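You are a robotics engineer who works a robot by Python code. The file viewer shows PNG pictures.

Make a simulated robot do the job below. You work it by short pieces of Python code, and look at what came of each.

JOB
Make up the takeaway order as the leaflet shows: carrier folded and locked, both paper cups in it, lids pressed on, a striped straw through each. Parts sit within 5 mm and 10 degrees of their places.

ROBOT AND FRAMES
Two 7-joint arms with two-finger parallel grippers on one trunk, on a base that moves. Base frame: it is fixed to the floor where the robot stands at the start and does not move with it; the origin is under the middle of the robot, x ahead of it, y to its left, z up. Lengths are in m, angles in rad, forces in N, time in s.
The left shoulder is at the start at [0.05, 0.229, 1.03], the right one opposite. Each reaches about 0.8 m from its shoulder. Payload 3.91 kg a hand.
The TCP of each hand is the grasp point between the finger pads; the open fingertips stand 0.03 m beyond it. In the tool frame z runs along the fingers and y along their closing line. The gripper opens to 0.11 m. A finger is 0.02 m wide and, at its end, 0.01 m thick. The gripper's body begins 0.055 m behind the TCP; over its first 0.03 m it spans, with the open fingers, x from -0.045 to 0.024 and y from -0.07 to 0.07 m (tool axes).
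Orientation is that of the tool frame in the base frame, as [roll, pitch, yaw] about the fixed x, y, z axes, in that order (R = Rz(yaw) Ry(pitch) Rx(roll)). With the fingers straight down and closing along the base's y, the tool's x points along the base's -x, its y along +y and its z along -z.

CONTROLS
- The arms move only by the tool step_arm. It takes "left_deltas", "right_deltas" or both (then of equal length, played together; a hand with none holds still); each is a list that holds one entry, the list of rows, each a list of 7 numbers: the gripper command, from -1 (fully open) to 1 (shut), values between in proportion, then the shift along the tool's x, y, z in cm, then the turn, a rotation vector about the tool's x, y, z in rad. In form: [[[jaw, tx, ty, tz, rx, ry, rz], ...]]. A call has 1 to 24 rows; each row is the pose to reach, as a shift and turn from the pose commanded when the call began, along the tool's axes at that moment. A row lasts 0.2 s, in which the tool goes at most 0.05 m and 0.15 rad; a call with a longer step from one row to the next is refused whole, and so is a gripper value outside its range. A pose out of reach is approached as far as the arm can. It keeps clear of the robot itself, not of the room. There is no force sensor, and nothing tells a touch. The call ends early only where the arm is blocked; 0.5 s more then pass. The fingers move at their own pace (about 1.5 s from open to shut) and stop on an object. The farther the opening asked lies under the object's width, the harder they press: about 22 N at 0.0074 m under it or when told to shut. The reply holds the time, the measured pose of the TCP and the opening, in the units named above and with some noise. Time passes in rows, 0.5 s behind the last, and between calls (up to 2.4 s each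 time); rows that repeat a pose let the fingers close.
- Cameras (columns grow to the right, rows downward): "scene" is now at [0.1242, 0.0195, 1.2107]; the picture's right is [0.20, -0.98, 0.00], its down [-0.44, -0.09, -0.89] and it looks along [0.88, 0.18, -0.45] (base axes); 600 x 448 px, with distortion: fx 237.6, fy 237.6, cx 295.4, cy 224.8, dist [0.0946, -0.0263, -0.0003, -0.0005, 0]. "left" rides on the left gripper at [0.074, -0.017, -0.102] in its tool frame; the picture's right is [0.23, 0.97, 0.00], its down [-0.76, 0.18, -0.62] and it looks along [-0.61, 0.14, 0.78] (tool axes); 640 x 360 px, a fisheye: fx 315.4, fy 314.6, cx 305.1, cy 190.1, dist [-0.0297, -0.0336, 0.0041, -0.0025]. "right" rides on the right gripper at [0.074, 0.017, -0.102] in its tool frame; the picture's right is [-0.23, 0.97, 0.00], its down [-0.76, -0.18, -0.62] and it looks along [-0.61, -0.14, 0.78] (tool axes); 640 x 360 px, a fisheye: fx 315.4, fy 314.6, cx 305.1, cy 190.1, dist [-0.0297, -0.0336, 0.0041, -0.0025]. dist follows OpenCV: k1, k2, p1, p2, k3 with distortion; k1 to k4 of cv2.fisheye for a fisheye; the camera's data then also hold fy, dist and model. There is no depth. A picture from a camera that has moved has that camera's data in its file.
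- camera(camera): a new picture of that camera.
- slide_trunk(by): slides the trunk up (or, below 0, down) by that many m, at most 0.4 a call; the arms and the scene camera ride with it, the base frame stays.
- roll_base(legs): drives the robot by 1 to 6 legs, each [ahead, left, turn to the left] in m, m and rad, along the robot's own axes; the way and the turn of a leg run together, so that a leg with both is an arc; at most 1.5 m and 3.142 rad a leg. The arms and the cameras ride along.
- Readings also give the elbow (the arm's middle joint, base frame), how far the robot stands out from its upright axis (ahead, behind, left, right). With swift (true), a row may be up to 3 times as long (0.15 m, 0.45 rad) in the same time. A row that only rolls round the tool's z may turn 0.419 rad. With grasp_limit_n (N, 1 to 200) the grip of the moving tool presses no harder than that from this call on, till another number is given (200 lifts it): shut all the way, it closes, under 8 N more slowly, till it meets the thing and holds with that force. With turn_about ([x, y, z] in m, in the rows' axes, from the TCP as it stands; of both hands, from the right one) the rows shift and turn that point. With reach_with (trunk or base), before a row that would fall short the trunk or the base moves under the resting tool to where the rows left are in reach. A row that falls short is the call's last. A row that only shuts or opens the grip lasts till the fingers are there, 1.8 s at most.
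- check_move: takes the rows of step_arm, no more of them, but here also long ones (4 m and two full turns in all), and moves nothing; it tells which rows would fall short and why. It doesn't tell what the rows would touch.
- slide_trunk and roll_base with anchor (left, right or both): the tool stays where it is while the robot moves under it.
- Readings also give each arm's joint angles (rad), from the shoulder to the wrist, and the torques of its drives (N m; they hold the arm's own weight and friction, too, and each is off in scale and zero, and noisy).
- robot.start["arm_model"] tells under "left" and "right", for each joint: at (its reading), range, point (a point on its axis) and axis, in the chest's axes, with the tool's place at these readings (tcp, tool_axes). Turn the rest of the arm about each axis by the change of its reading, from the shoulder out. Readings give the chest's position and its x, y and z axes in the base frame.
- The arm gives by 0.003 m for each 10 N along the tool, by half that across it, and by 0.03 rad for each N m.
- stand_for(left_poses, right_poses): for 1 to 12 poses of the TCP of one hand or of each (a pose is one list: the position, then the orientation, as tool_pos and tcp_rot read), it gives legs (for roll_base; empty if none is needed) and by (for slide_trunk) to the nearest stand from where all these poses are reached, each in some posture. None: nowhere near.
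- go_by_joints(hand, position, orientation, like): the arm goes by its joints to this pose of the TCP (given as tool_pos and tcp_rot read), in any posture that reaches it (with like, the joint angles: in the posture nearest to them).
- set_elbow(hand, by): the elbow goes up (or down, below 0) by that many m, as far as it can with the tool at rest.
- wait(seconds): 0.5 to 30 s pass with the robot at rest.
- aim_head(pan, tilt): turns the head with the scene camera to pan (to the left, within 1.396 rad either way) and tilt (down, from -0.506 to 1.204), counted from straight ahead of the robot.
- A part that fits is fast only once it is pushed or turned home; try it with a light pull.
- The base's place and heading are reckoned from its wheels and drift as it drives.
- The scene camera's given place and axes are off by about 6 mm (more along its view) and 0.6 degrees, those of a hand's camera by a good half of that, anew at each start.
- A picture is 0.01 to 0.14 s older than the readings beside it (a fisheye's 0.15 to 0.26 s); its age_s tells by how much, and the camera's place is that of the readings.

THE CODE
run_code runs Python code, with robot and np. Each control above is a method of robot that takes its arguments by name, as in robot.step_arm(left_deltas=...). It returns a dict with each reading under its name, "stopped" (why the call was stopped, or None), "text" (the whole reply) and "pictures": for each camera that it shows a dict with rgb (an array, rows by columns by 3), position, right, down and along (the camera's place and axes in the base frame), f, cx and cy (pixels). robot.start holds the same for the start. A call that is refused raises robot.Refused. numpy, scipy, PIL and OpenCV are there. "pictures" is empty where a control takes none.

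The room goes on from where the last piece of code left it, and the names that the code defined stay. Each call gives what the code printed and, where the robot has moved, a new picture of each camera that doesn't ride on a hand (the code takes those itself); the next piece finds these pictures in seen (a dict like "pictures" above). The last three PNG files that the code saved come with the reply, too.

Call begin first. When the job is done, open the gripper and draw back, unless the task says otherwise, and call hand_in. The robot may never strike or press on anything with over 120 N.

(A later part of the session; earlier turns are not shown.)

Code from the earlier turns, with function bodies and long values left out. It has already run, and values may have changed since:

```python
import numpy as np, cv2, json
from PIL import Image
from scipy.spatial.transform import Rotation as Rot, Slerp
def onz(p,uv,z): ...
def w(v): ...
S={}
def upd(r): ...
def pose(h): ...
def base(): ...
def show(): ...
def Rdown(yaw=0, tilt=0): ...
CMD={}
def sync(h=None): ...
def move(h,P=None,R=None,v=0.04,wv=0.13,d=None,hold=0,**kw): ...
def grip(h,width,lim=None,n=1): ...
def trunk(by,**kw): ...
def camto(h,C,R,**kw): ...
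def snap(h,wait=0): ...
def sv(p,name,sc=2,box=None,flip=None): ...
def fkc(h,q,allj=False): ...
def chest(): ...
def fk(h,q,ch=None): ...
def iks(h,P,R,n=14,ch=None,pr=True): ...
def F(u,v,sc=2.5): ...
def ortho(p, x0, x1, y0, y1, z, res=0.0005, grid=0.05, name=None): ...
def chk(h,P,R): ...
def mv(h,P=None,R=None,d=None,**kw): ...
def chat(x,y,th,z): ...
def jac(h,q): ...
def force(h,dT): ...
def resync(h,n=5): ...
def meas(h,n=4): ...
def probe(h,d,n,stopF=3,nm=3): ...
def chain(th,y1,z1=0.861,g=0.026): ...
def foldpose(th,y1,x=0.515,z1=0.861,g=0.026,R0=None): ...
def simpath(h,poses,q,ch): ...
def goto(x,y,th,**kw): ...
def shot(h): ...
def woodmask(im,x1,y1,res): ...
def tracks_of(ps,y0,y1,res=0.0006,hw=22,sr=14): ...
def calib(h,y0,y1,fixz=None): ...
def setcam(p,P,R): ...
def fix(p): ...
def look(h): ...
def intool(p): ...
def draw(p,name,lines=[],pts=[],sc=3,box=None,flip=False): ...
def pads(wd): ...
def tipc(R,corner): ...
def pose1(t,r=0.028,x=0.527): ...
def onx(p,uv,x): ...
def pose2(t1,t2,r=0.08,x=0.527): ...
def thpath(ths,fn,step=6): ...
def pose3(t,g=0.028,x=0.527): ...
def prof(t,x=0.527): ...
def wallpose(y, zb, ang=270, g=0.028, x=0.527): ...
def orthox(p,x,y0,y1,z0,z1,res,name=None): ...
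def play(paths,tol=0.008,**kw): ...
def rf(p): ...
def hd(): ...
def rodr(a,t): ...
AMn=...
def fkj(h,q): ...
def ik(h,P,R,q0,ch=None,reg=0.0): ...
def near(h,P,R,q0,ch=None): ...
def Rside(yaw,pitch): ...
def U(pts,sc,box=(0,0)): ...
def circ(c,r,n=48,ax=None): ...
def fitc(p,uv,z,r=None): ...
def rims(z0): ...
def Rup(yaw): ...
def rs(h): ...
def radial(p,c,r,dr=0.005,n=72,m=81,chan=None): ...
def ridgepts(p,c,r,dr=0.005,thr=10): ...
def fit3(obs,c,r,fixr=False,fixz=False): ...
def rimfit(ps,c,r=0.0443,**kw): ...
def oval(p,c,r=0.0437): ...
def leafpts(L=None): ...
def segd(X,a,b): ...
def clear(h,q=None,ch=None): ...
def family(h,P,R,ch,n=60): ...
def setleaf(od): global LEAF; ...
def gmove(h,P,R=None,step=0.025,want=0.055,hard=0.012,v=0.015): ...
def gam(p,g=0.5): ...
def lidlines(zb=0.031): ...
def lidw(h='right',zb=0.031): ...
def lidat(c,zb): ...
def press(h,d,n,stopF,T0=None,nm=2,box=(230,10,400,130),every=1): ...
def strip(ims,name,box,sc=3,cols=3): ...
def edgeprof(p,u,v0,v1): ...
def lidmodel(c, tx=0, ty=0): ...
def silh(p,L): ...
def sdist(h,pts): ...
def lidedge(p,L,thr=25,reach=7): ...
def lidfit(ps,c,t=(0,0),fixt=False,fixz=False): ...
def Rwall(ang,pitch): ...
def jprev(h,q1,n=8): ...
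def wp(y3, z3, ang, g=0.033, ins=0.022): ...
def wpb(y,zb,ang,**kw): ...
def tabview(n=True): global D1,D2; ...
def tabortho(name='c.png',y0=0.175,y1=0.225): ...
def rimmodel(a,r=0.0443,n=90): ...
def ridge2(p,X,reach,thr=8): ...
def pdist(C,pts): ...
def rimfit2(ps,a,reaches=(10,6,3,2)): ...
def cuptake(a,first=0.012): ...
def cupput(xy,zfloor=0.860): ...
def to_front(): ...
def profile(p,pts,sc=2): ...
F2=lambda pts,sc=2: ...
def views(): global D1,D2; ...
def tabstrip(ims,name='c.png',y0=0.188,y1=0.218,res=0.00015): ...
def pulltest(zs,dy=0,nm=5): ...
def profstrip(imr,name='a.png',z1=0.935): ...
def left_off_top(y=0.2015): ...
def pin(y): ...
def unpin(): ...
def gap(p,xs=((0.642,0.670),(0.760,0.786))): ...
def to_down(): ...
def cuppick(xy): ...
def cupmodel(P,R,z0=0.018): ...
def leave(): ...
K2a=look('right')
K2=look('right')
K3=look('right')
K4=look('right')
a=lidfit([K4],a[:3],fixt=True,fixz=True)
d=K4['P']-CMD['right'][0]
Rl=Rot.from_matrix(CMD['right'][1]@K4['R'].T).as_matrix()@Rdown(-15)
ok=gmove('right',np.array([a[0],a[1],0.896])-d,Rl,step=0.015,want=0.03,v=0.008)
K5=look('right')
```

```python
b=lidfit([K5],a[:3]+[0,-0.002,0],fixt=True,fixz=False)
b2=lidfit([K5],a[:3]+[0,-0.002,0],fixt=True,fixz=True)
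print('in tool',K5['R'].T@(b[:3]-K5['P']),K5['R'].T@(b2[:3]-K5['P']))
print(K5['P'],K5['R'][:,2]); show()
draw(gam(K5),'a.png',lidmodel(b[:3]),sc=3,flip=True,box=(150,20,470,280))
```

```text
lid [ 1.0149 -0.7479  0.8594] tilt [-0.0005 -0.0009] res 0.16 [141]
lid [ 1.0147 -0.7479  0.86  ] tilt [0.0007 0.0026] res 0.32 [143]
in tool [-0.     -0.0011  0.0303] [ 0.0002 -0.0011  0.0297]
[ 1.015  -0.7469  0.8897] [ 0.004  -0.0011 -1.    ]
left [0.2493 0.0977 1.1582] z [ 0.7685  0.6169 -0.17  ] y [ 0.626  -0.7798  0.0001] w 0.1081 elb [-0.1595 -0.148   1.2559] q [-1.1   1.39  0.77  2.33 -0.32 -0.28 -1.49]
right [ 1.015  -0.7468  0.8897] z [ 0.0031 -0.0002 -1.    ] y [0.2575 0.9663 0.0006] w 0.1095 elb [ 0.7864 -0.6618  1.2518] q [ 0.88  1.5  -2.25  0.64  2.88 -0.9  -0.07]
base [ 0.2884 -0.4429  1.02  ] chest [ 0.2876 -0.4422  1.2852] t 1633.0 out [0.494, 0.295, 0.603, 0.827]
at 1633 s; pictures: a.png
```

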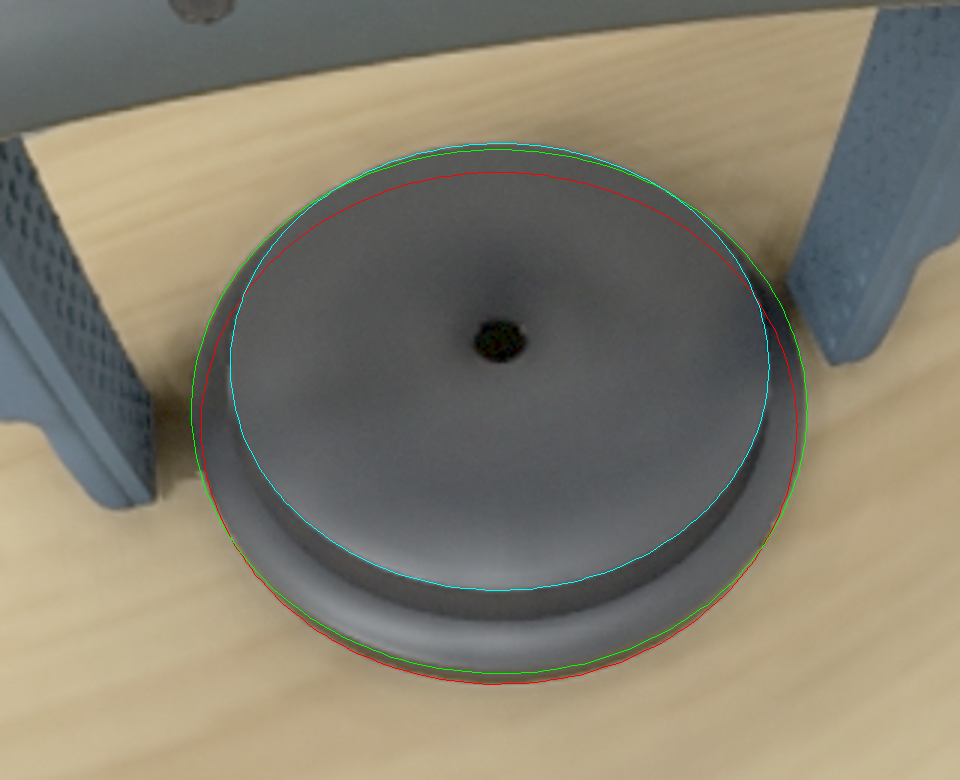

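```python
move('right',d=[0,-0.0005,0.001])
print(pose('right')[0])
grip('right',0.0,lim=5)
for i in range(4): upd(robot.wait(seconds=0.7)); print(S['right_gripper_width'],end=' ')
Ka=look('right')
move('right',d=[0,0,0.012],v=0.003)
upd(robot.wait(seconds=0.5))
Kb=look('right'); print(S['right_gripper_width'],Ka['P'],Kb['P'],clear('right'))
a_=draw(intool(gam(Ka)),None,lidlines(),sc=2.5,box=(160,20,460,260)); b_=draw(intool(gam(Kb)),None,lidlines(),sc=2.5,box=(160,20,460,260))
Image.fromarray(np.hstack([np.array(a_),np.array(b_)])).save('a.png')
b=lidfit([Kb],Kb['P']-[0,0,0.03],fixt=True); print(Kb['R'].T@(b[:3]-Kb['P']))
```

```text
[ 1.0149 -0.7475  0.8897]
right width 0.0961
0.0961 0.0961 0.0961 0.0961 0.0961 [ 1.0154 -0.747   0.8901] [ 1.0162 -0.748   0.9016] 0.04038781494653996
lid [ 1.0163 -0.7483  0.8712] tilt [-0.0009 -0.0009] res 0.22 [128]
[-0.0002 -0.0003  0.0303]
at 1640 s; pictures: scene, a.png
```

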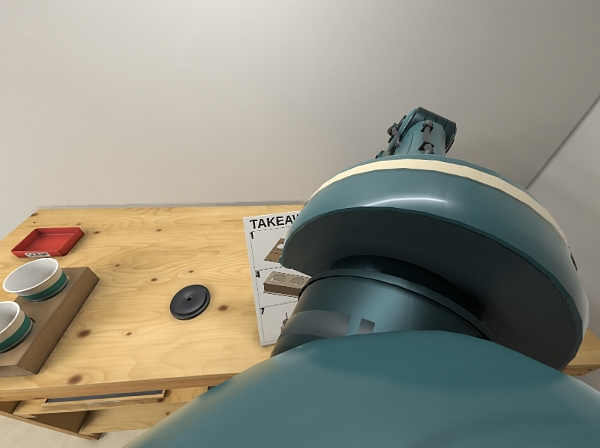

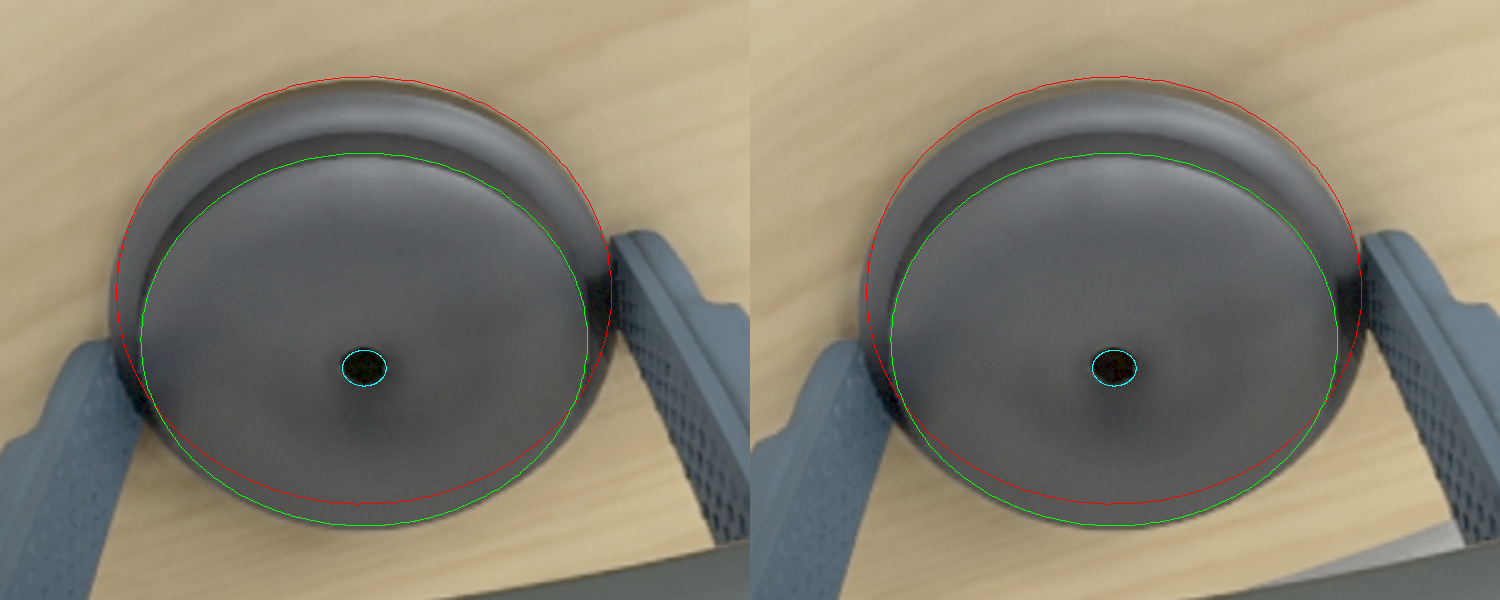

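```python
ok=gmove('right',[1.014,-0.748,1.05],Rdown(-15),step=0.025,v=0.015,want=0.035)
ok=ok and gmove('right',[1.005,-0.742,1.19],Rdown(-15),step=0.035,v=0.02,want=0.04)
print(ok); show()
K=look('right'); sv(gam(K),'a.png',1.5,flip=True)
```

```text
[ 1.015 -0.748  0.921] clear 0.051 elbow [ 0.771 -0.685  1.277] chest 1.285 [ 1.02  1.63 -2.12  0.76  2.54 -0.94  0.06]
[ 1.015 -0.748  0.942] clear 0.060 elbow [ 0.764 -0.699  1.289] chest 1.285 [ 1.04  1.7  -2.    0.83  2.38 -0.98  0.14]
[ 1.015 -0.748  0.964] clear 0.070 elbow [ 0.754 -0.711  1.297] chest 1.285 [ 1.03  1.76 -1.9   0.88  2.27 -1.03  0.18]
[ 1.015 -0.748  0.985] clear 0.081 elbow [ 0.747 -0.72   1.311] chest 1.285 [ 1.02  1.81 -1.8   0.92  2.19 -1.08  0.22]
[ 1.014 -0.748  1.007] clear 0.092 elbow [ 0.739 -0.726  1.319] chest 1.285 [ 1.01  1.85 -1.72  0.96  2.13 -1.12  0.25]
[ 1.014 -0.748  1.028] clear 0.104 elbow [ 0.731 -0.729  1.327] chest 1.285 [ 0.99  1.88 -1.64  0.98  2.09 -1.18  0.27]
[ 1.014 -0.748  1.05 ] clear 0.116 elbow [ 0.724 -0.733  1.334] chest 1.285 [ 0.98  1.92 -1.56  1.    2.05 -1.23  0.29]
[ 1.012 -0.747  1.078] clear 0.123 elbow [ 0.721 -0.742  1.343] chest 1.285 [ 0.96  1.96 -1.47  1.03  2.02 -1.29  0.3 ]
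[ 1.01  -0.746  1.106] clear 0.121 elbow [ 0.712 -0.745  1.352] chest 1.285 [ 0.93  1.99 -1.38  1.05  1.99 -1.36  0.32]
[ 1.009 -0.744  1.134] clear 0.120 elbow [ 0.71  -0.745  1.363] chest 1.285 [ 0.91  2.02 -1.29  1.05  1.97 -1.42  0.33]
[ 1.007 -0.743  1.162] clear 0.121 elbow [ 0.706 -0.744  1.37 ] chest 1.285 [ 0.88  2.04 -1.21  1.05  1.96 -1.49  0.33]
[ 1.005 -0.742  1.19 ] clear 0.125 elbow [ 0.702 -0.743  1.378] chest 1.285 [ 0.85  2.06 -1.12  1.03  1.95 -1.56  0.33]
True
left [0.2494 0.0976 1.1582] z [ 0.7686  0.6159 -0.1729] y [ 0.6254 -0.7803 -0.0001] w 0.1081 elb [-0.1595 -0.148   1.2559] q [-1.1   1.39  0.77  2.33 -0.32 -0.28 -1.49]
right [ 1.0033 -0.7399  1.1913] z [ 0.0006 -0.0018 -1.    ] y [ 0.2575  0.9663 -0.0016] w 0.0961 elb [ 0.7024 -0.7432  1.3781] q [ 0.85  2.06 -1.12  1.03  1.95 -1.56  0.33]
base [ 0.2884 -0.4429  1.02  ] chest [ 0.2878 -0.4422  1.2852] t 1650.9 out [0.494, 0.295, 0.603, 0.814]
at 1651 s; pictures: scene, a.png
```

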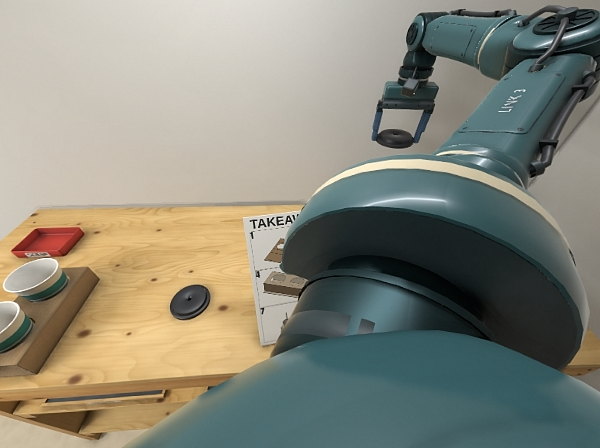

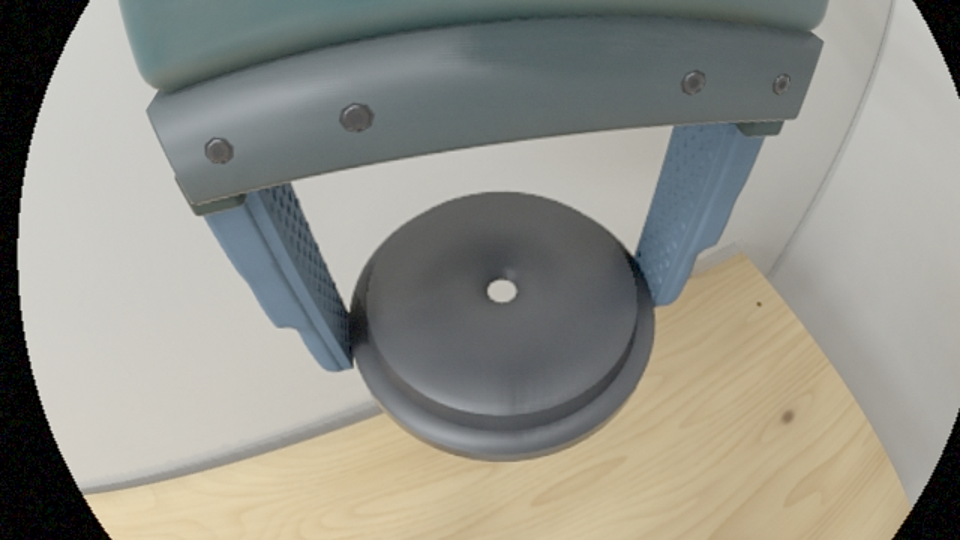

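```python
ok=gmove('right',[0.99,-0.66,1.21],Rdown(-15),step=0.05,v=0.02,want=0.04)
ok=ok and gmove('right',[0.96,-0.46,1.21],Rdown(-15),step=0.05,v=0.02,want=0.04)
print(ok,clear('right'),w(S['right_elbow']))
if ok: goto(0.215,0.11,1.02)
show()
```

```text
[ 0.997 -0.701  1.2  ] clear 0.127 elbow [ 0.697 -0.744  1.388] chest 1.285 [ 0.82  2.08 -1.04  1.18  1.94 -1.56  0.48]
[ 0.99 -0.66  1.21] clear 0.128 elbow [ 0.7   -0.743  1.393] chest 1.285 [ 0.79  2.09 -0.96  1.29  1.94 -1.58  0.6 ]
[ 0.984 -0.62   1.21 ] clear 0.127 elbow [ 0.706 -0.735  1.392] chest 1.285 [ 0.76  2.06 -0.88  1.38  1.92 -1.58  0.73]
[ 0.978 -0.58   1.21 ] clear 0.126 elbow [ 0.715 -0.725  1.389] chest 1.285 [ 0.71  2.03 -0.79  1.44  1.91 -1.59  0.84]
[ 0.972 -0.54   1.21 ] clear 0.125 elbow [ 0.73  -0.717  1.38 ] chest 1.285 [ 0.66  1.97 -0.67  1.49  1.88 -1.62  0.96]
[ 0.966 -0.5    1.21 ] clear 0.124 elbow [ 0.745 -0.7    1.37 ] chest 1.285 [ 0.58  1.89 -0.52  1.52  1.83 -1.66  1.08]
[ 0.96 -0.46  1.21] clear 0.123 elbow [ 0.767 -0.683  1.343] chest 1.285 [ 0.46  1.75 -0.27  1.53  1.73 -1.77  1.2 ]
True 0.12270602289474815 [ 0.7674 -0.6834  1.3426]
base [0.2119 0.1047 1.008 ]
left [0.1818 0.6456 1.1598] z [ 0.7759  0.6067 -0.1729] y [ 0.6159 -0.7878 -0.0004] w 0.1081 elb [-0.2296  0.4061  1.2539] q [-1.11  1.39  0.78  2.33 -0.31 -0.28 -1.5 ]
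right [0.8839 0.0824 1.2091] z [ 0.0008 -0.0008 -1.    ] y [ 0.2681  0.9634 -0.0006] w 0.0961 elb [ 0.695  -0.1406  1.3408] q [ 0.46  1.75 -0.28  1.53  1.73 -1.76  1.19]
base [0.2119 0.1047 1.008 ] chest [0.2134 0.1042 1.2858] t 1662.7 out [0.494, 0.295, 0.603, 0.629]
at 1663 s; pictures: scene
```

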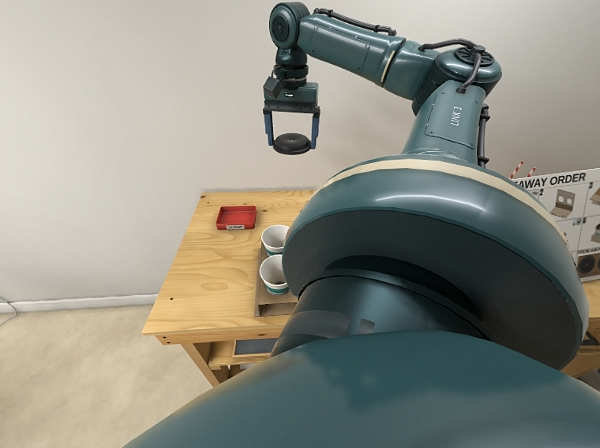

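```python
rs('right')
ok=mv('right',[0.80,0.09,1.20],Rdown(0),v=0.03); show()
if ok:
    goto(*base()[:2],0.0,anchor='right'); show()
    upd(robot.aim_head(pan=0.0,tilt=0.75))
```

```text
left [0.1818 0.6464 1.16  ] z [ 0.7775  0.6052 -0.171 ] y [ 0.6142 -0.7891  0.0001] w 0.1081 elb [-0.2287  0.4081  1.2536] q [-1.11  1.39  0.78  2.33 -0.31 -0.28 -1.5 ]
right [0.7998 0.0896 1.2027] z [-0.003   0.0006 -1.    ] y [0.0014 1.     0.0006] w 0.0961 elb [ 0.6555 -0.1717  1.3805] q [ 0.68  1.95 -0.58  1.9   1.89 -1.61  1.13]
base [0.2119 0.1051 1.01  ] chest [0.2127 0.1048 1.2857] t 1664.8 out [0.494, 0.295, 0.603, 0.581]
base [0.2111 0.1029 0.953 ]
left [0.2153 0.6484 1.1595] z [ 0.8117  0.5584 -0.171 ] y [ 0.5668 -0.8239 -0.0001] w 0.1081 elb [-0.2134  0.4309  1.2536] q [-1.11  1.39  0.78  2.33 -0.31 -0.28 -1.5 ]
right [0.7996 0.0898 1.2031] z [-0.005   0.0006 -1.    ] y [-0.0006  1.      0.0006] w 0.0961 elb [ 0.6666 -0.1775  1.3443] q [ 0.57  1.78 -0.36  1.87  1.81 -1.72  1.18]
base [0.2111 0.1029 0.953 ] chest [0.2127 0.1048 1.2857] t 1665.9 out [0.494, 0.295, 0.603, 0.594]
at 1668 s; pictures: scene
```

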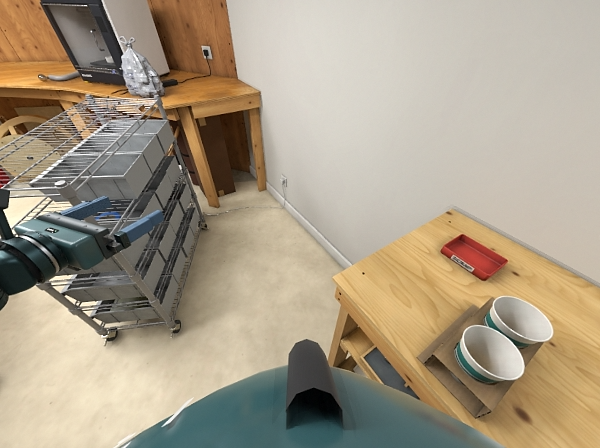

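```python
print(AMn['right']['rg'])
r=upd(robot.roll_base(legs=[[0,0,-0.3]],anchor='right')); sync()
print(r['text'][-700:]); print(r['stopped']); show()
```

```text
[[-1.1519  2.9671]
 [-0.4014  2.5656]
 [-2.5656  2.5656]
 [ 0.0349  2.5133]
 [-2.8623  2.8623]
 [-2.0071  2.0071]
 [-3.002   3.002 ]]
.325, -0.316, -0.281, -1.497]
left_joint torques: [4.23, 3.77, 5.76, 1.74, -0.29, -0.01, -0.01]
left_elbow: [-0.5339, 0.1354, 1.2561]
right_tool_pos: [0.2468, 0.7665, 1.2054]
right_tcp_rot: [-3.139, -0.002, -1.995]
right_gripper_width: 0.0961
right_joint angles: [1.388, 1.059, -0.965, 1.648, 1.51, -2.021, 1.197]
right_joint torques: [12.06, 2.78, 6.73, -0.03, 0.36, -0.1, -0.29]
right_elbow: [0.4206, 0.5573, 1.2669]
trunk travel left (down, up): [-0.506, -0.003]
robot x, y, heading: [-0.0123, 0.2405, 1.799]
stands out: [0.51, 0.295, 0.603, 0.561]
chest position: [-0.0076, 0.237, 1.2857]
chest axes: [[-0.2268, 0.9739, 0.0], [-0.9739, -0.2268, 0.0], [0.0, 0.0, 1.0]]
head pan, tilt: [0.0, 0.749]
None
left [0.3749 0.6247 1.16  ] z [ 0.9388  0.2972 -0.1739] y [ 0.3018 -0.9534 -0.0001] w 0.1081 elb [-0.0972  0.5422  1.2561] q [-1.11  1.39  0.78  2.33 -0.32 -0.28 -1.5 ]
right [0.8    0.0918 1.2054] z [-0.002  -0.0026 -1.    ] y [-0.0016  1.     -0.0026] w 0.0961 elb [ 0.6813 -0.1529  1.2669] q [ 1.39  1.06 -0.96  1.65  1.51 -2.02  1.2 ]
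base [0.2139 0.1105 0.654 ] chest [0.2127 0.1048 1.2857] t 1673.5 out [0.51, 0.295, 0.603, 0.561]
at 1674 s; pictures: scene
```

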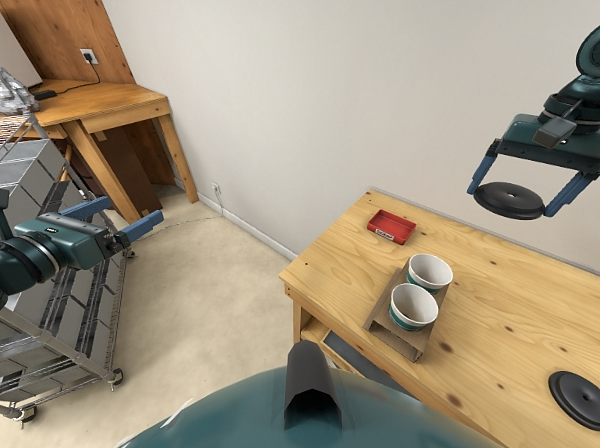

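```python
rs('right')
ok=mv('right',[0.79,0.06,1.12],Rdown(0),v=0.02); show()
if ok:
    goto(*base()[:2],0.3,anchor='right'); print(S['stopped'])
    goto(*base()[:2],0.0,anchor='right'); print(S['stopped']); show()
```

```text
left [0.3747 0.6248 1.1601] z [ 0.9388  0.2972 -0.1739] y [ 0.3018 -0.9534 -0.0001] w 0.1081 elb [-0.0972  0.5422  1.2561] q [-1.11  1.39  0.78  2.33 -0.32 -0.28 -1.5 ]
right [0.7906 0.0588 1.1205] z [-0.003  -0.0026 -1.    ] y [ 0.0024  1.     -0.0026] w 0.0961 elb [ 0.6585 -0.2051  1.2609] q [ 1.3   1.25 -1.16  1.79  1.52 -1.74  1.18]
base [0.2139 0.1105 0.654 ] chest [0.2126 0.1048 1.2857] t 1675.5 out [0.494, 0.295, 0.603, 0.582]
base [0.2161 0.1029 0.304 ]
None
base [ 0.212   0.1045 -0.002 ]
None
left [0.6579 0.4197 1.1595] z [ 0.9259 -0.3363 -0.1719] y [-0.3414 -0.9399 -0.0001] w 0.1081 elb [0.2345 0.6404 1.2493] q [-1.12  1.39  0.8   2.33 -0.29 -0.28 -1.52]
right [0.7902 0.0621 1.1243] z [-0.001   0.0016 -1.    ] y [0.0014 1.     0.0016] w 0.0961 elb [ 0.5745 -0.1406  1.2679] q [ 1.51  0.12 -1.31  0.96  1.37 -1.74  0.82]
base [ 0.212   0.1045 -0.002 ] chest [0.2145 0.1051 1.2823] t 1681.9 out [0.625, 0.295, 0.603, 0.317]
at 1682 s; pictures: scene
```

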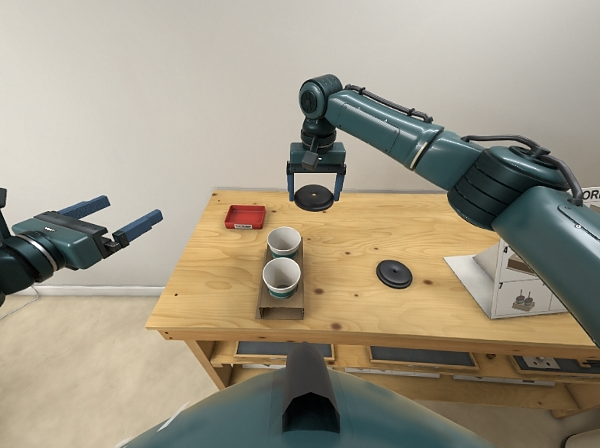

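```python
trunk(-0.04); show()
rs('right'); rs('left')
ok=mv('left',[0.70,0.35,1.03],Rside(-70,10),v=0.025)
ok=mv('right',[0.74,0.02,1.07],Rdown(0),v=0.025)
upd(robot.wait(seconds=0.5)); show()
p1=look('right'); pl=look('left')
draw(p1,'a.png',[circ([0.6605,0.1455,0.972],0.0443),circ([0.7725,0.1456,0.972],0.0443)],sc=2)
draw(pl,'b.png',[circ([0.6605,0.1455,0.972],0.0443),circ([0.7725,0.1456,0.972],0.0443)],sc=2)
```

```text
left [0.6562 0.4186 1.1192] z [ 0.9259 -0.3363 -0.1719] y [-0.3414 -0.9399 -0.0001] w 0.1081 elb [0.2344 0.6394 1.2151] q [-1.13  1.39  0.8   2.33 -0.29 -0.28 -1.51]
right [0.79   0.0629 1.0861] z [-0.001   0.0016 -1.    ] y [0.0014 1.     0.0016] w 0.0961 elb [ 0.5724 -0.1393  1.2276] q [ 1.5   0.12 -1.31  0.96  1.37 -1.74  0.82]
base [ 0.212   0.1045 -0.002 ] chest [0.2142 0.1056 1.2427] t 1683.0 out [0.625, 0.295, 0.603, 0.317]
left [0.7013 0.3499 1.0309] z [ 0.3354 -0.9259 -0.1739] y [-0.9403 -0.3403 -0.0015] w 0.1081 elb [0.3467 0.5961 1.0883] q [ 0.38  1.   -0.5   1.59 -0.71  0.95 -1.5 ]
right [0.7399 0.0203 1.0734] z [-0.001   0.0016 -1.    ] y [0.0014 1.     0.0016] w 0.0961 elb [ 0.5602 -0.2132  1.204 ] q [ 1.42  0.35 -1.28  1.37  1.39 -1.78  0.98]
base [ 0.212   0.1045 -0.002 ] chest [0.2144 0.1054 1.244 ] t 1688.0 out [0.574, 0.295, 0.554, 0.388]
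at 1689 s; pictures: scene, a.png, b.png
```

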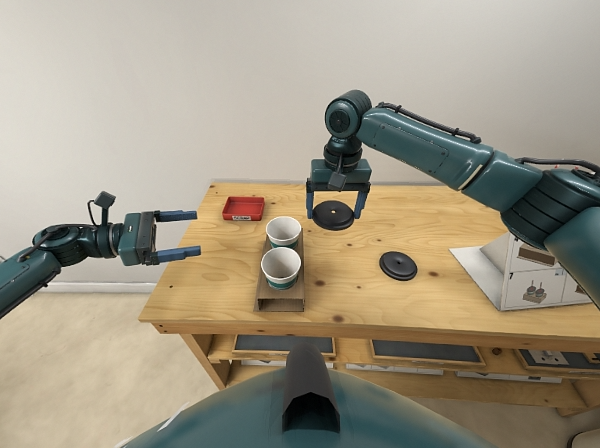

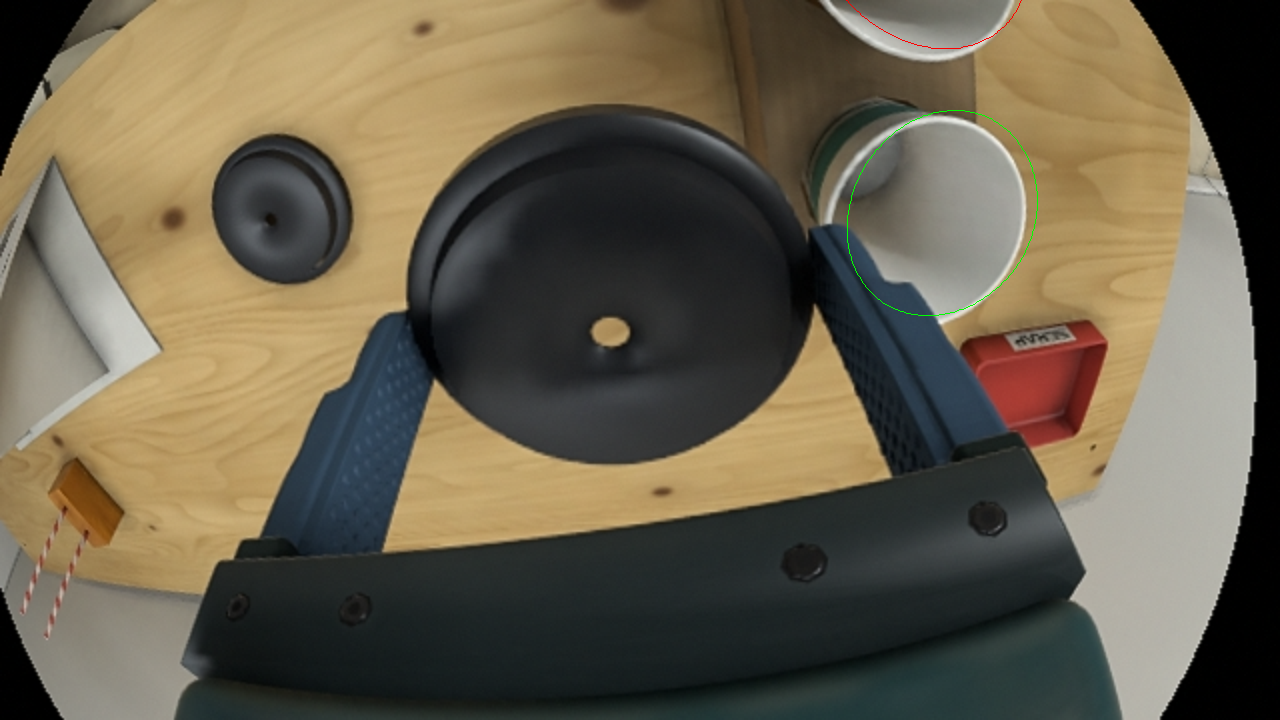

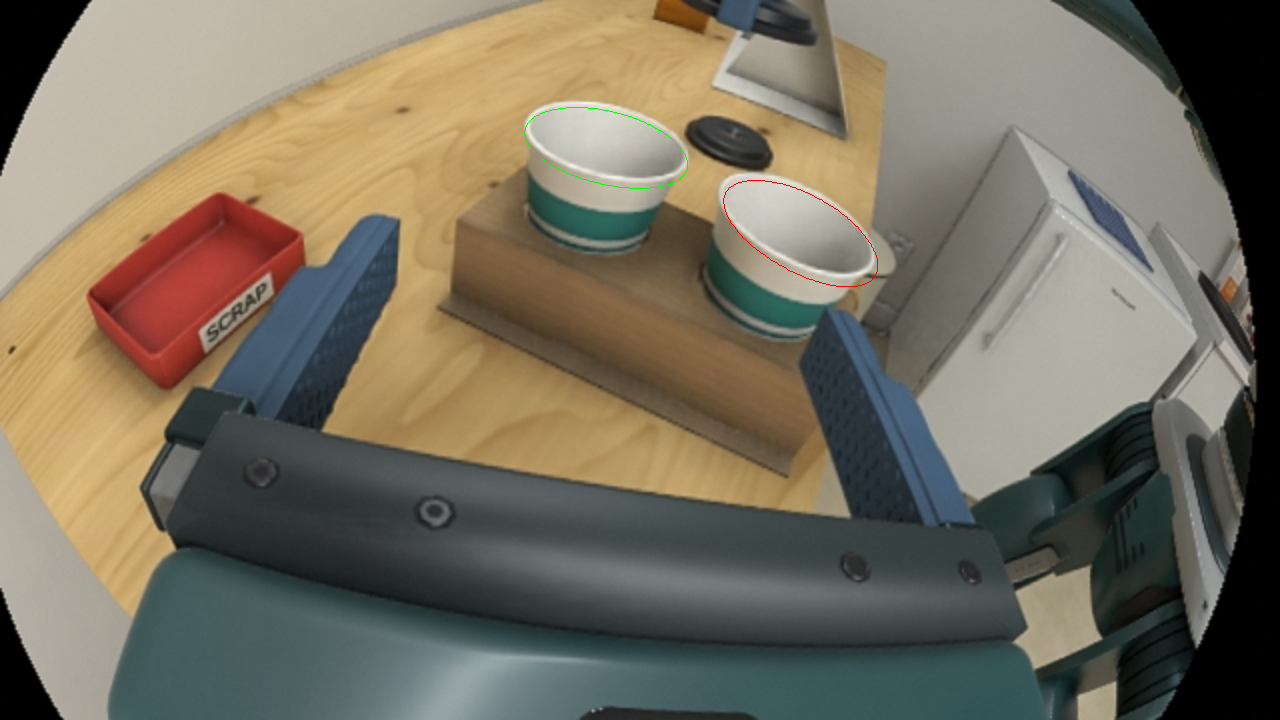

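```python
af=rimfit2([p1,pl],[0.775,0.137,0.972,0,0],(6,3,2))
an=rimfit2([pl],[0.664,0.137,0.972,0,0],(6,3,2))
mv('right',[0.74,0.02,1.06],Rdown(0),v=0.025)
mv('right',[0.70,0.015,1.045],Rdown(0),v=0.02); upd(robot.wait(seconds=0.7)); p2=look('right')
mv('right',[0.70,0.015,1.07],Rdown(0),v=0.02)
mv('right',[0.66,0.13,1.08],Rdown(0),v=0.02); upd(robot.wait(seconds=0.7)); p3=look('right')
draw(p2,'a.png',[rimmodel(af),rimmodel(an)],sc=2); draw(p3,'b.png',[rimmodel(af),rimmodel(an)],sc=2)
```

```text
rim [0.7755 0.1378 0.9719] tilt [0.7395 0.2472] res 0.19 [63, 84]
rim [0.6636 0.1366 0.971 ] tilt [0.8376 0.0776] res 0.18 [75]
at 1696 s; pictures: scene, a.png, b.png
```

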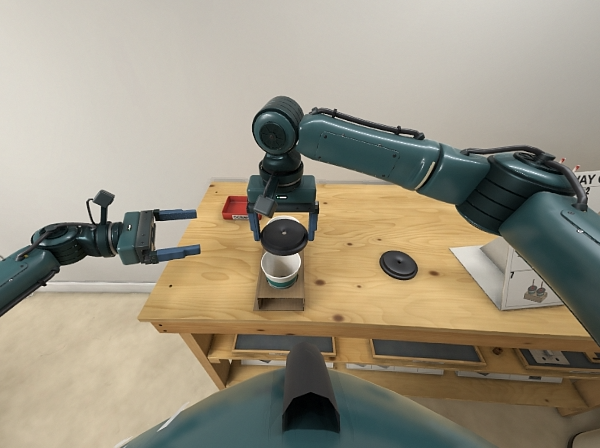

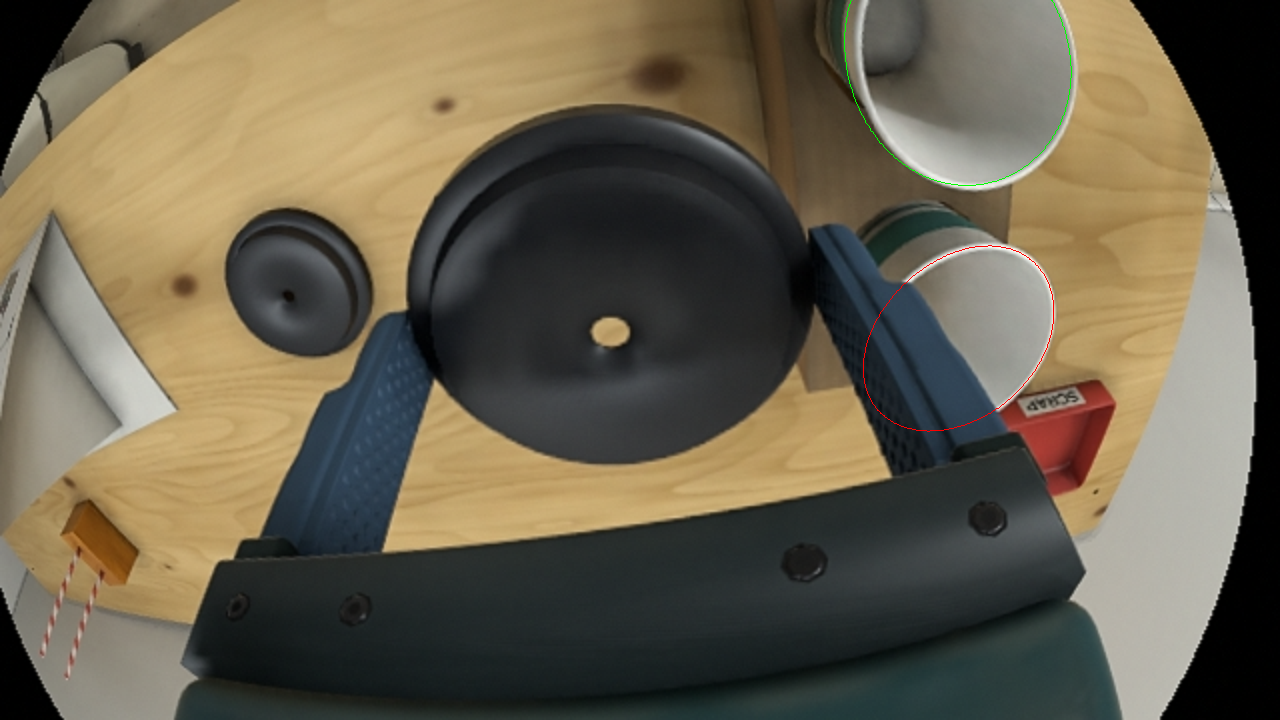

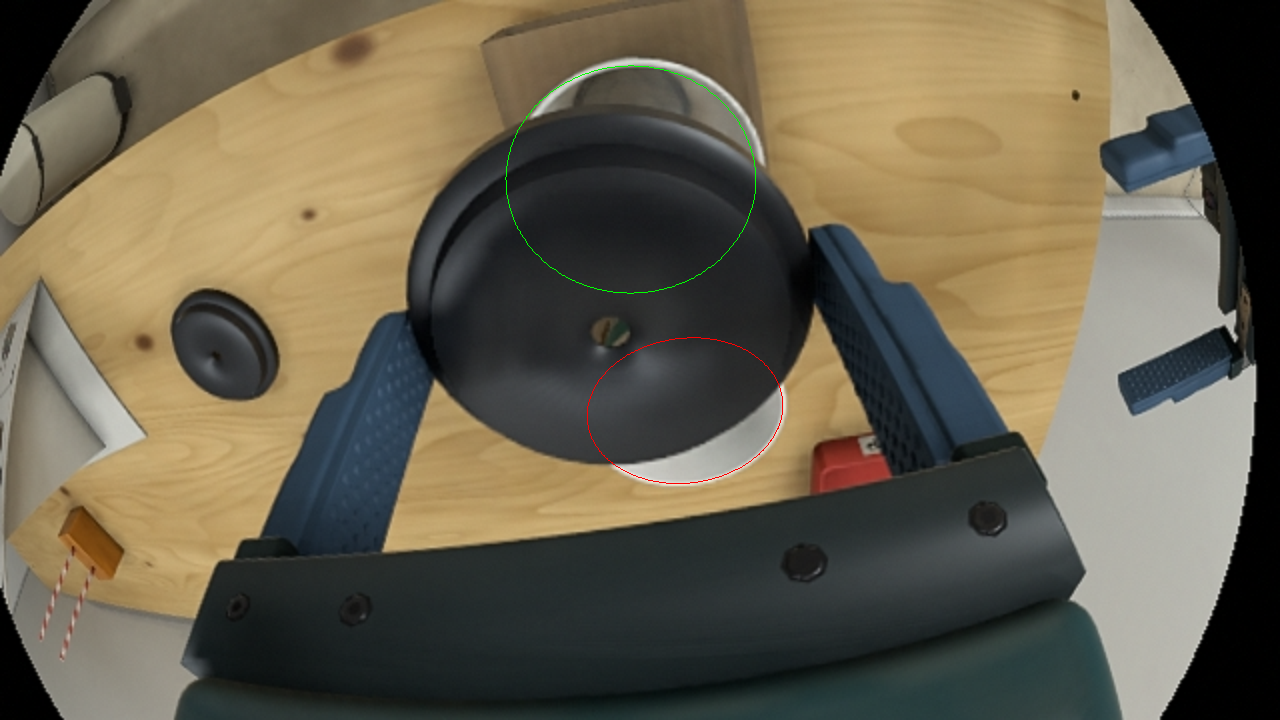

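```python
FAR=np.array([0.7755,0.1380,0.972]); NEAR=np.array([0.6636,0.1375,0.972])
mv('right',[FAR[0],FAR[1],1.08],Rdown(0),v=0.02); upd(robot.wait(seconds=0.8)); p4=look('right'); print(p4['P'],p4['R'][:,2])
mv('right',[FAR[0],FAR[1],1.05],Rdown(0),v=0.01); upd(robot.wait(seconds=0.8)); p5=look('right'); print(p5['P'],p5['R'][:,2])
mv('left',[0.755,0.305,0.965],Rside(-85,5),v=0.02); upd(robot.wait(seconds=0.8)); LA0=look('left')
rimfit2([LA0],af,(4,2)); rimfit2([p1,p2],af,(4,2)); rimfit2([p1,p2,LA0,pl],af,(4,2))
a_=draw(p4,None,[rimmodel(np.r_[FAR,0,0])],sc=4,box=(200,0,420,110)); b_=draw(p5,None,[rimmodel(np.r_[FAR,0,0])],sc=4,box=(200,0,420,110))
Image.fromarray(np.vstack([np.array(a_),np.array(b_)])).save('a.png')
draw(LA0,'b.png',[rimmodel(np.r_[FAR,0,0]),rimmodel(np.r_[NEAR,0,0])],sc=2); show()
```

```text
[0.7765 0.1389 1.0834] [-0.0025  0.002  -1.    ]
[0.7758 0.1372 1.0541] [-0.001   0.0027 -1.    ]
rim [0.7762 0.1364 0.9719] tilt [-0.086  -0.1246] res 0.10 [68]
rim [0.7754 0.1375 0.9721] tilt [0.2137 0.1106] res 0.20 [63, 48]
rim [0.7756 0.1376 0.9719] tilt [0.5109 0.1798] res 0.20 [63, 48, 70, 84]
left [0.7568 0.3061 0.9672] z [ 0.0846 -0.9926 -0.0876] y [-0.9964 -0.0852  0.003 ] w 0.1081 elb [0.4468 0.4994 1.053 ] q [ 0.71  0.6  -0.66  0.92 -0.79  1.41 -1.74]
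right [0.7761 0.1378 1.0522] z [-0.002   0.0036 -1.    ] y [0.0014 1.     0.0036] w 0.0961 elb [ 0.5715 -0.0766  1.2195] q [ 1.49 -0.07 -1.38  0.83  1.38 -1.66  0.88]
base [ 0.212   0.1045 -0.002 ] chest [0.2133 0.1056 1.2415] t 1703.9 out [0.612, 0.295, 0.464, 0.295]
at 1704 s; pictures: scene, a.png, b.png
```

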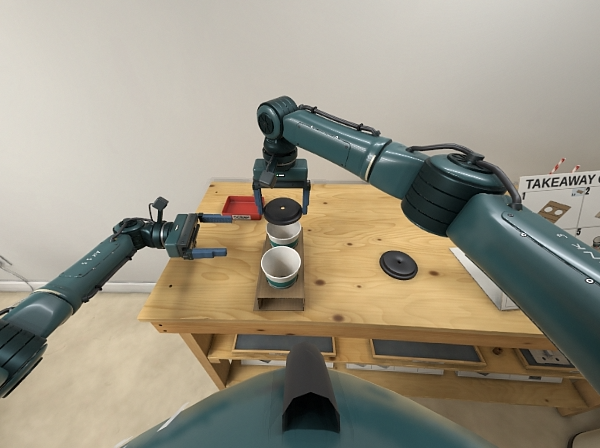

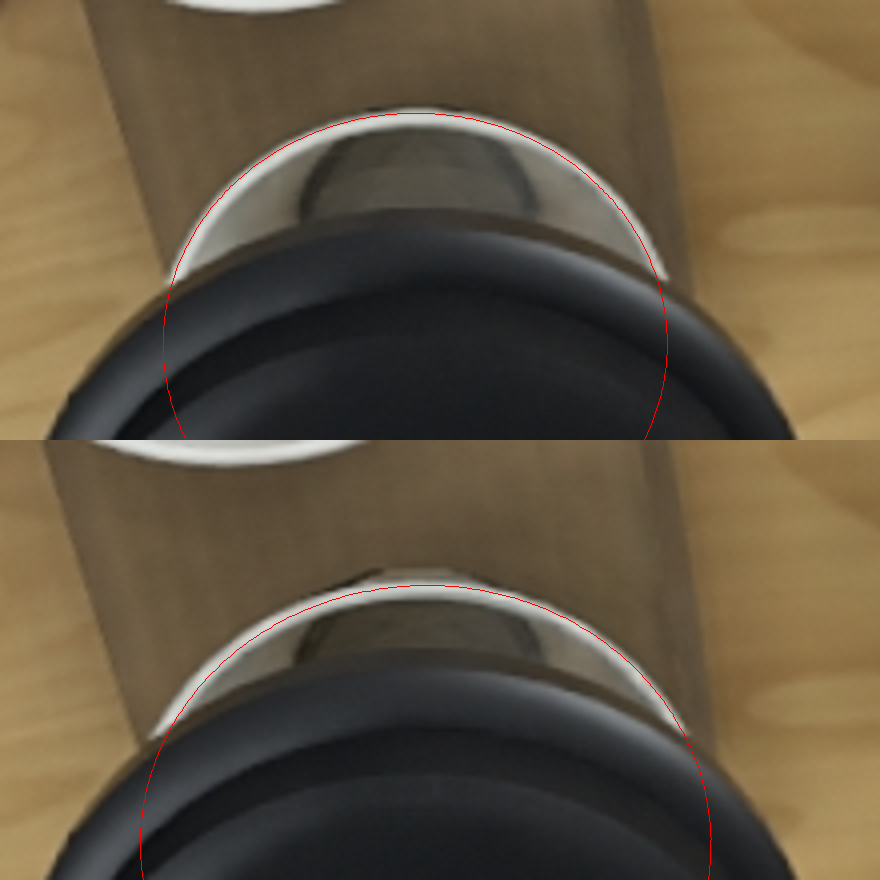

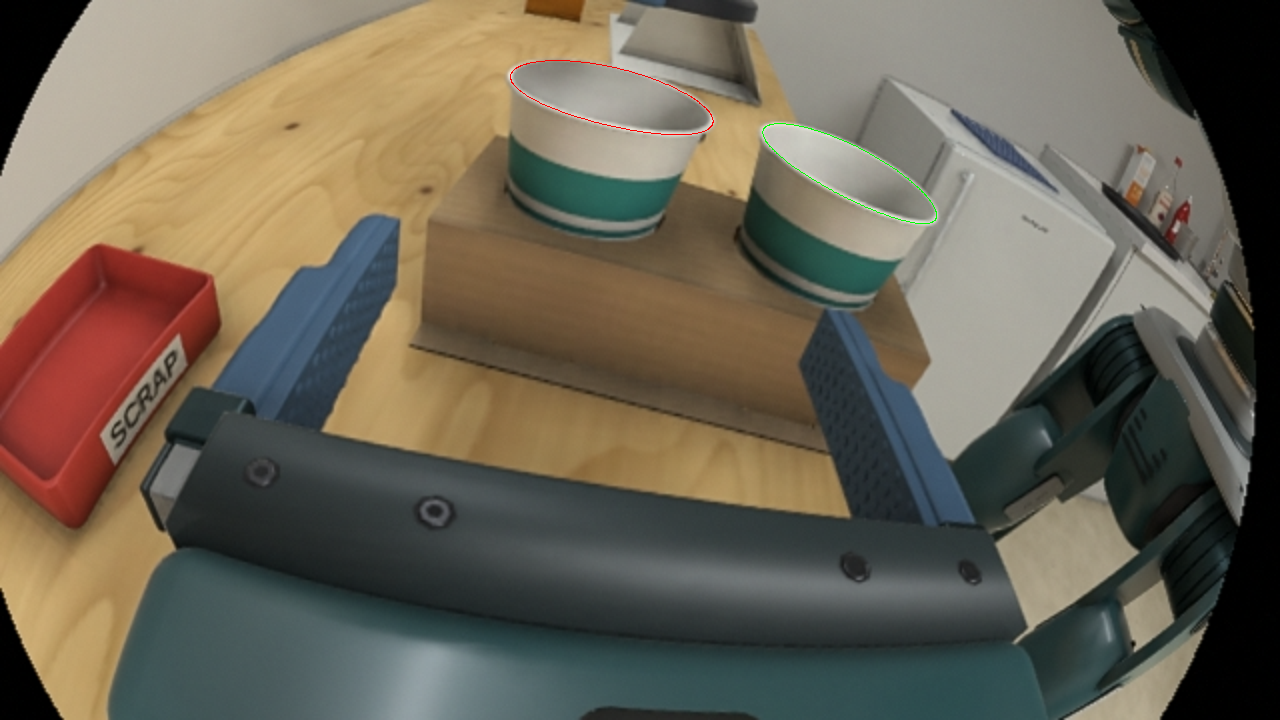

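```python
FAR=np.array([0.7759,0.1378,0.972])
mv('left',[0.66,0.29,0.975],Rside(-50,3),v=0.02); upd(robot.wait(seconds=0.8)); LB0=look('left')
mv('right',[FAR[0],FAR[1],1.007],Rdown(0),v=0.008); upd(robot.wait(seconds=0.8))
def avgpose(h,n=5):
    Ps=[];Fs=[];Zs=[]
    for i in range(n):
        upd(robot.wait(seconds=0.5)); P,R=pose(h); Ps.append(P); Zs.append(R[:,2]); Fs.append(fk(h,S[h+'_joint angles'])[0])
    print(h,'avg',np.round(np.mean(Ps,0),4),'sd',np.round(np.std(Ps,0),4),'fk',np.round(np.mean(Fs,0),4),'z',np.round(np.mean(Zs,0),4),'cmd',CMD[h][0]); return np.mean(Ps,0)
P=avgpose('right')
LB1=look('left')
for k in ('position','right','down','along'): LB1[k]=LB0[k]
rB=rimfit2([LB0],np.r_[FAR,0,0],(4,2))
lB=lidfit([LB1],P-[0,0,0.0303],fixt=True)
a_=draw(LB1,None,[rimmodel(rB)]+lidmodel(lB[:3]),sc=6,box=(230,0,400,100)); 
im=Image.fromarray(LB1['rgb']).crop((230,0,400,100)).resize(a_.size,Image.BICUBIC)
Image.fromarray(np.vstack([np.array(a_),np.array(im)])).save('a.png'); sv(LB1,'b.png',2)
```

```text
right avg [0.7766 0.1398 1.0098] sd [0. 0. 0.] fk [0.7774 0.1388 1.0099] z [-0.002   0.0036 -1.    ] cmd [0.7759 0.1378 1.007 ]
rim [0.7768 0.1369 0.9711] tilt [-0.1179  0.1945] res 0.02 [65]
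lid [0.7621 0.1716 0.986 ] tilt [-0.0002 -0.0002] res 0.56 [22]
at 1712 s; pictures: scene, a.png, b.png
```

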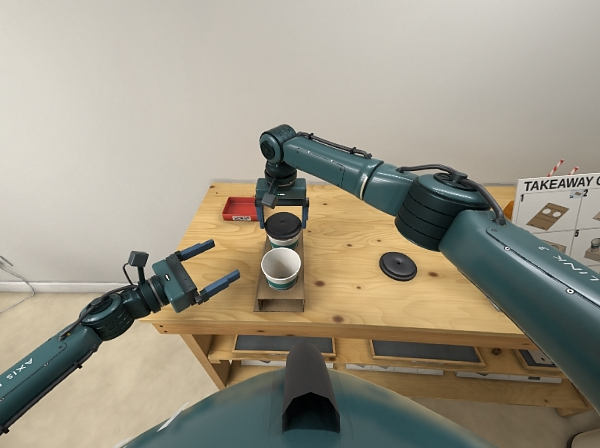

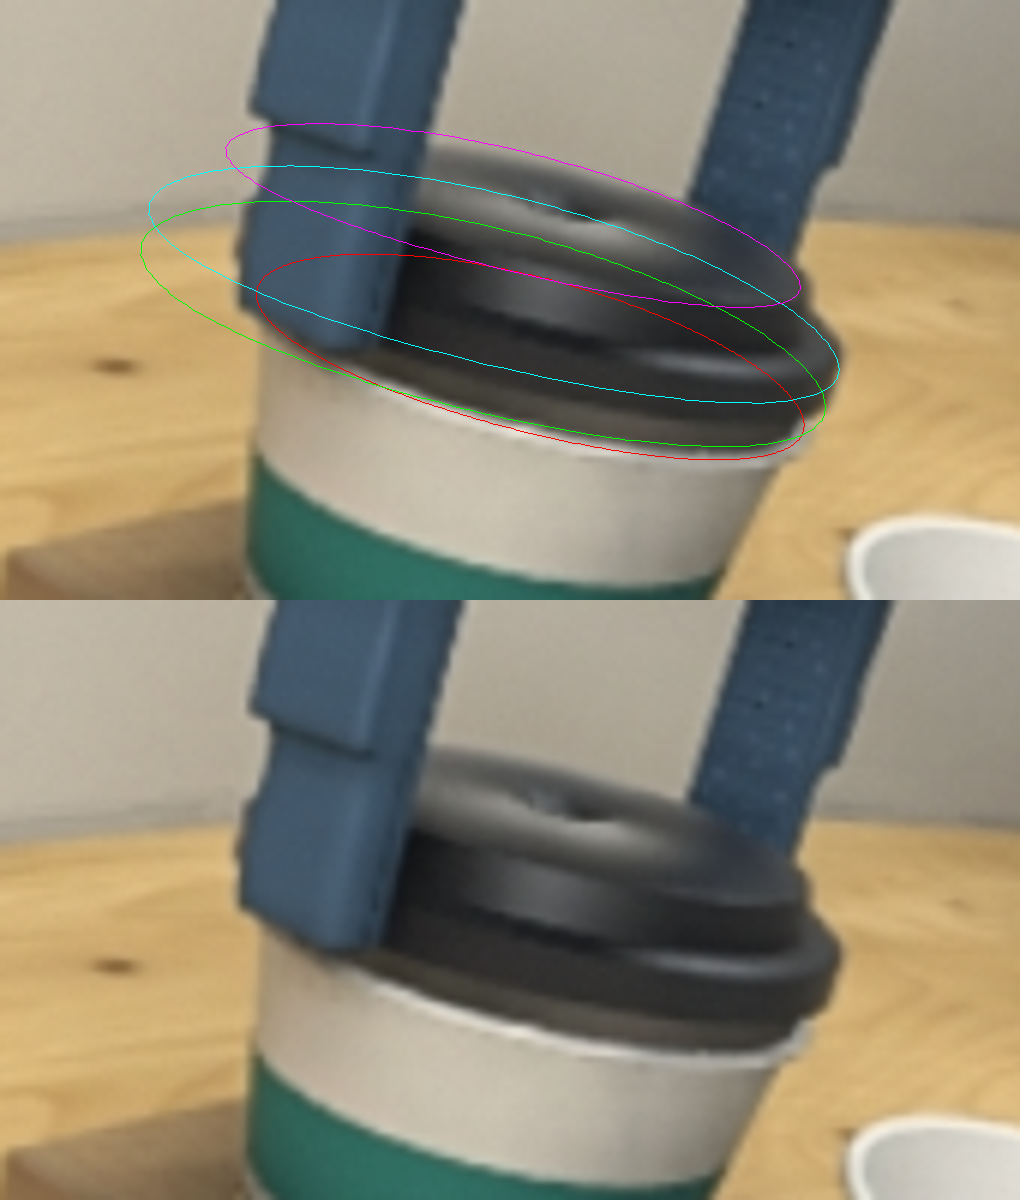

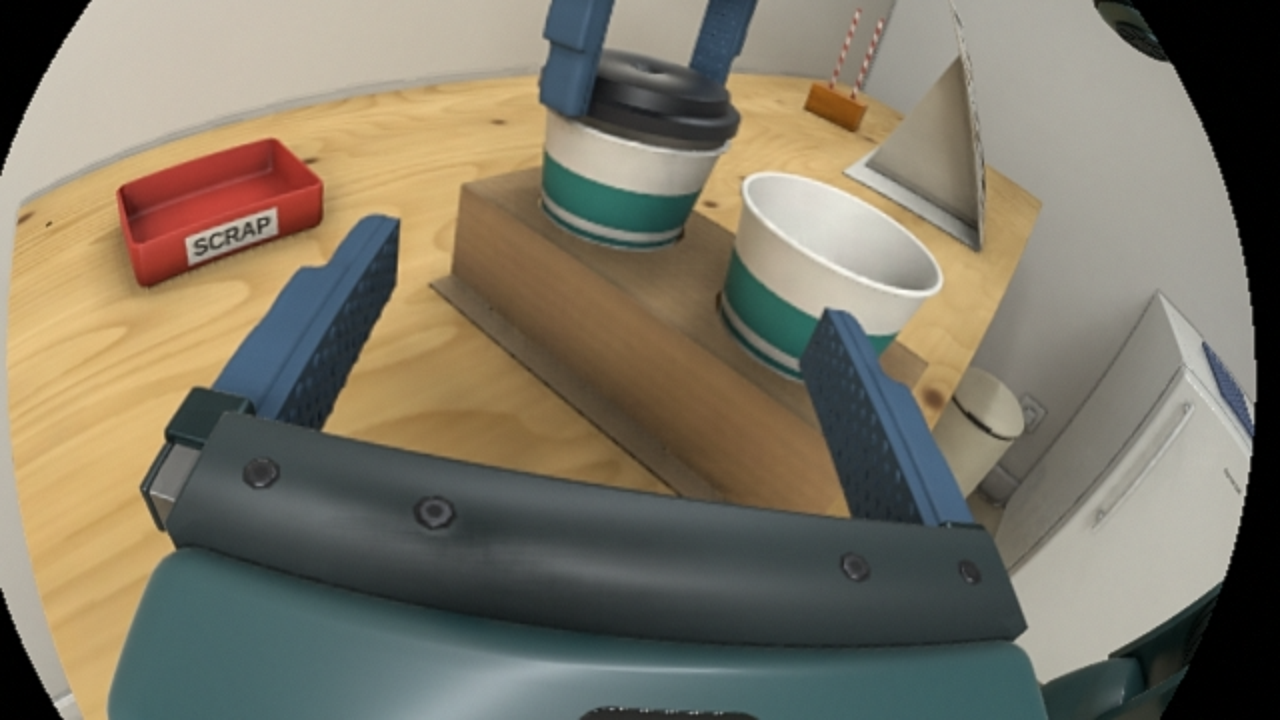

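```python
def ov(p,r,z,box,name,sc=8):
    a_=draw(gam(p,0.7),None,[rimmodel(r)]+lidmodel([r[0],r[1],z]),sc=sc,box=box)
    im=Image.fromarray(gam(p,0.7)['rgb']).crop(box).resize(a_.size,Image.BICUBIC)
    Image.fromarray(np.vstack([np.array(a_),np.array(im)])).save(name)
ov(LB1,rB,0.979,(255,10,385,90),'a.png')
mv('left',[0.755,0.305,0.965],Rside(-85,5),v=0.02); upd(robot.wait(seconds=0.8)); LA1=look('left')
print(LA1['P'],LA0['P'])
rA=rimfit2([LA0],np.r_[FAR,0,0],(4,2))
ov(LA1,rA,0.9795,(240,0,375,85),'b.png')
print(pose('right')[0],fk('right',S['right_joint angles'])[0])
```

```text
[0.755  0.3056 0.9648] [0.7561 0.3055 0.9664]
rim [0.7762 0.1365 0.9719] tilt [-0.0556 -0.1206] res 0.14 [68]
[0.7766 0.1398 1.0098] [0.7775 0.1399 1.0104]
at 1715 s; pictures: scene, a.png, b.png
```

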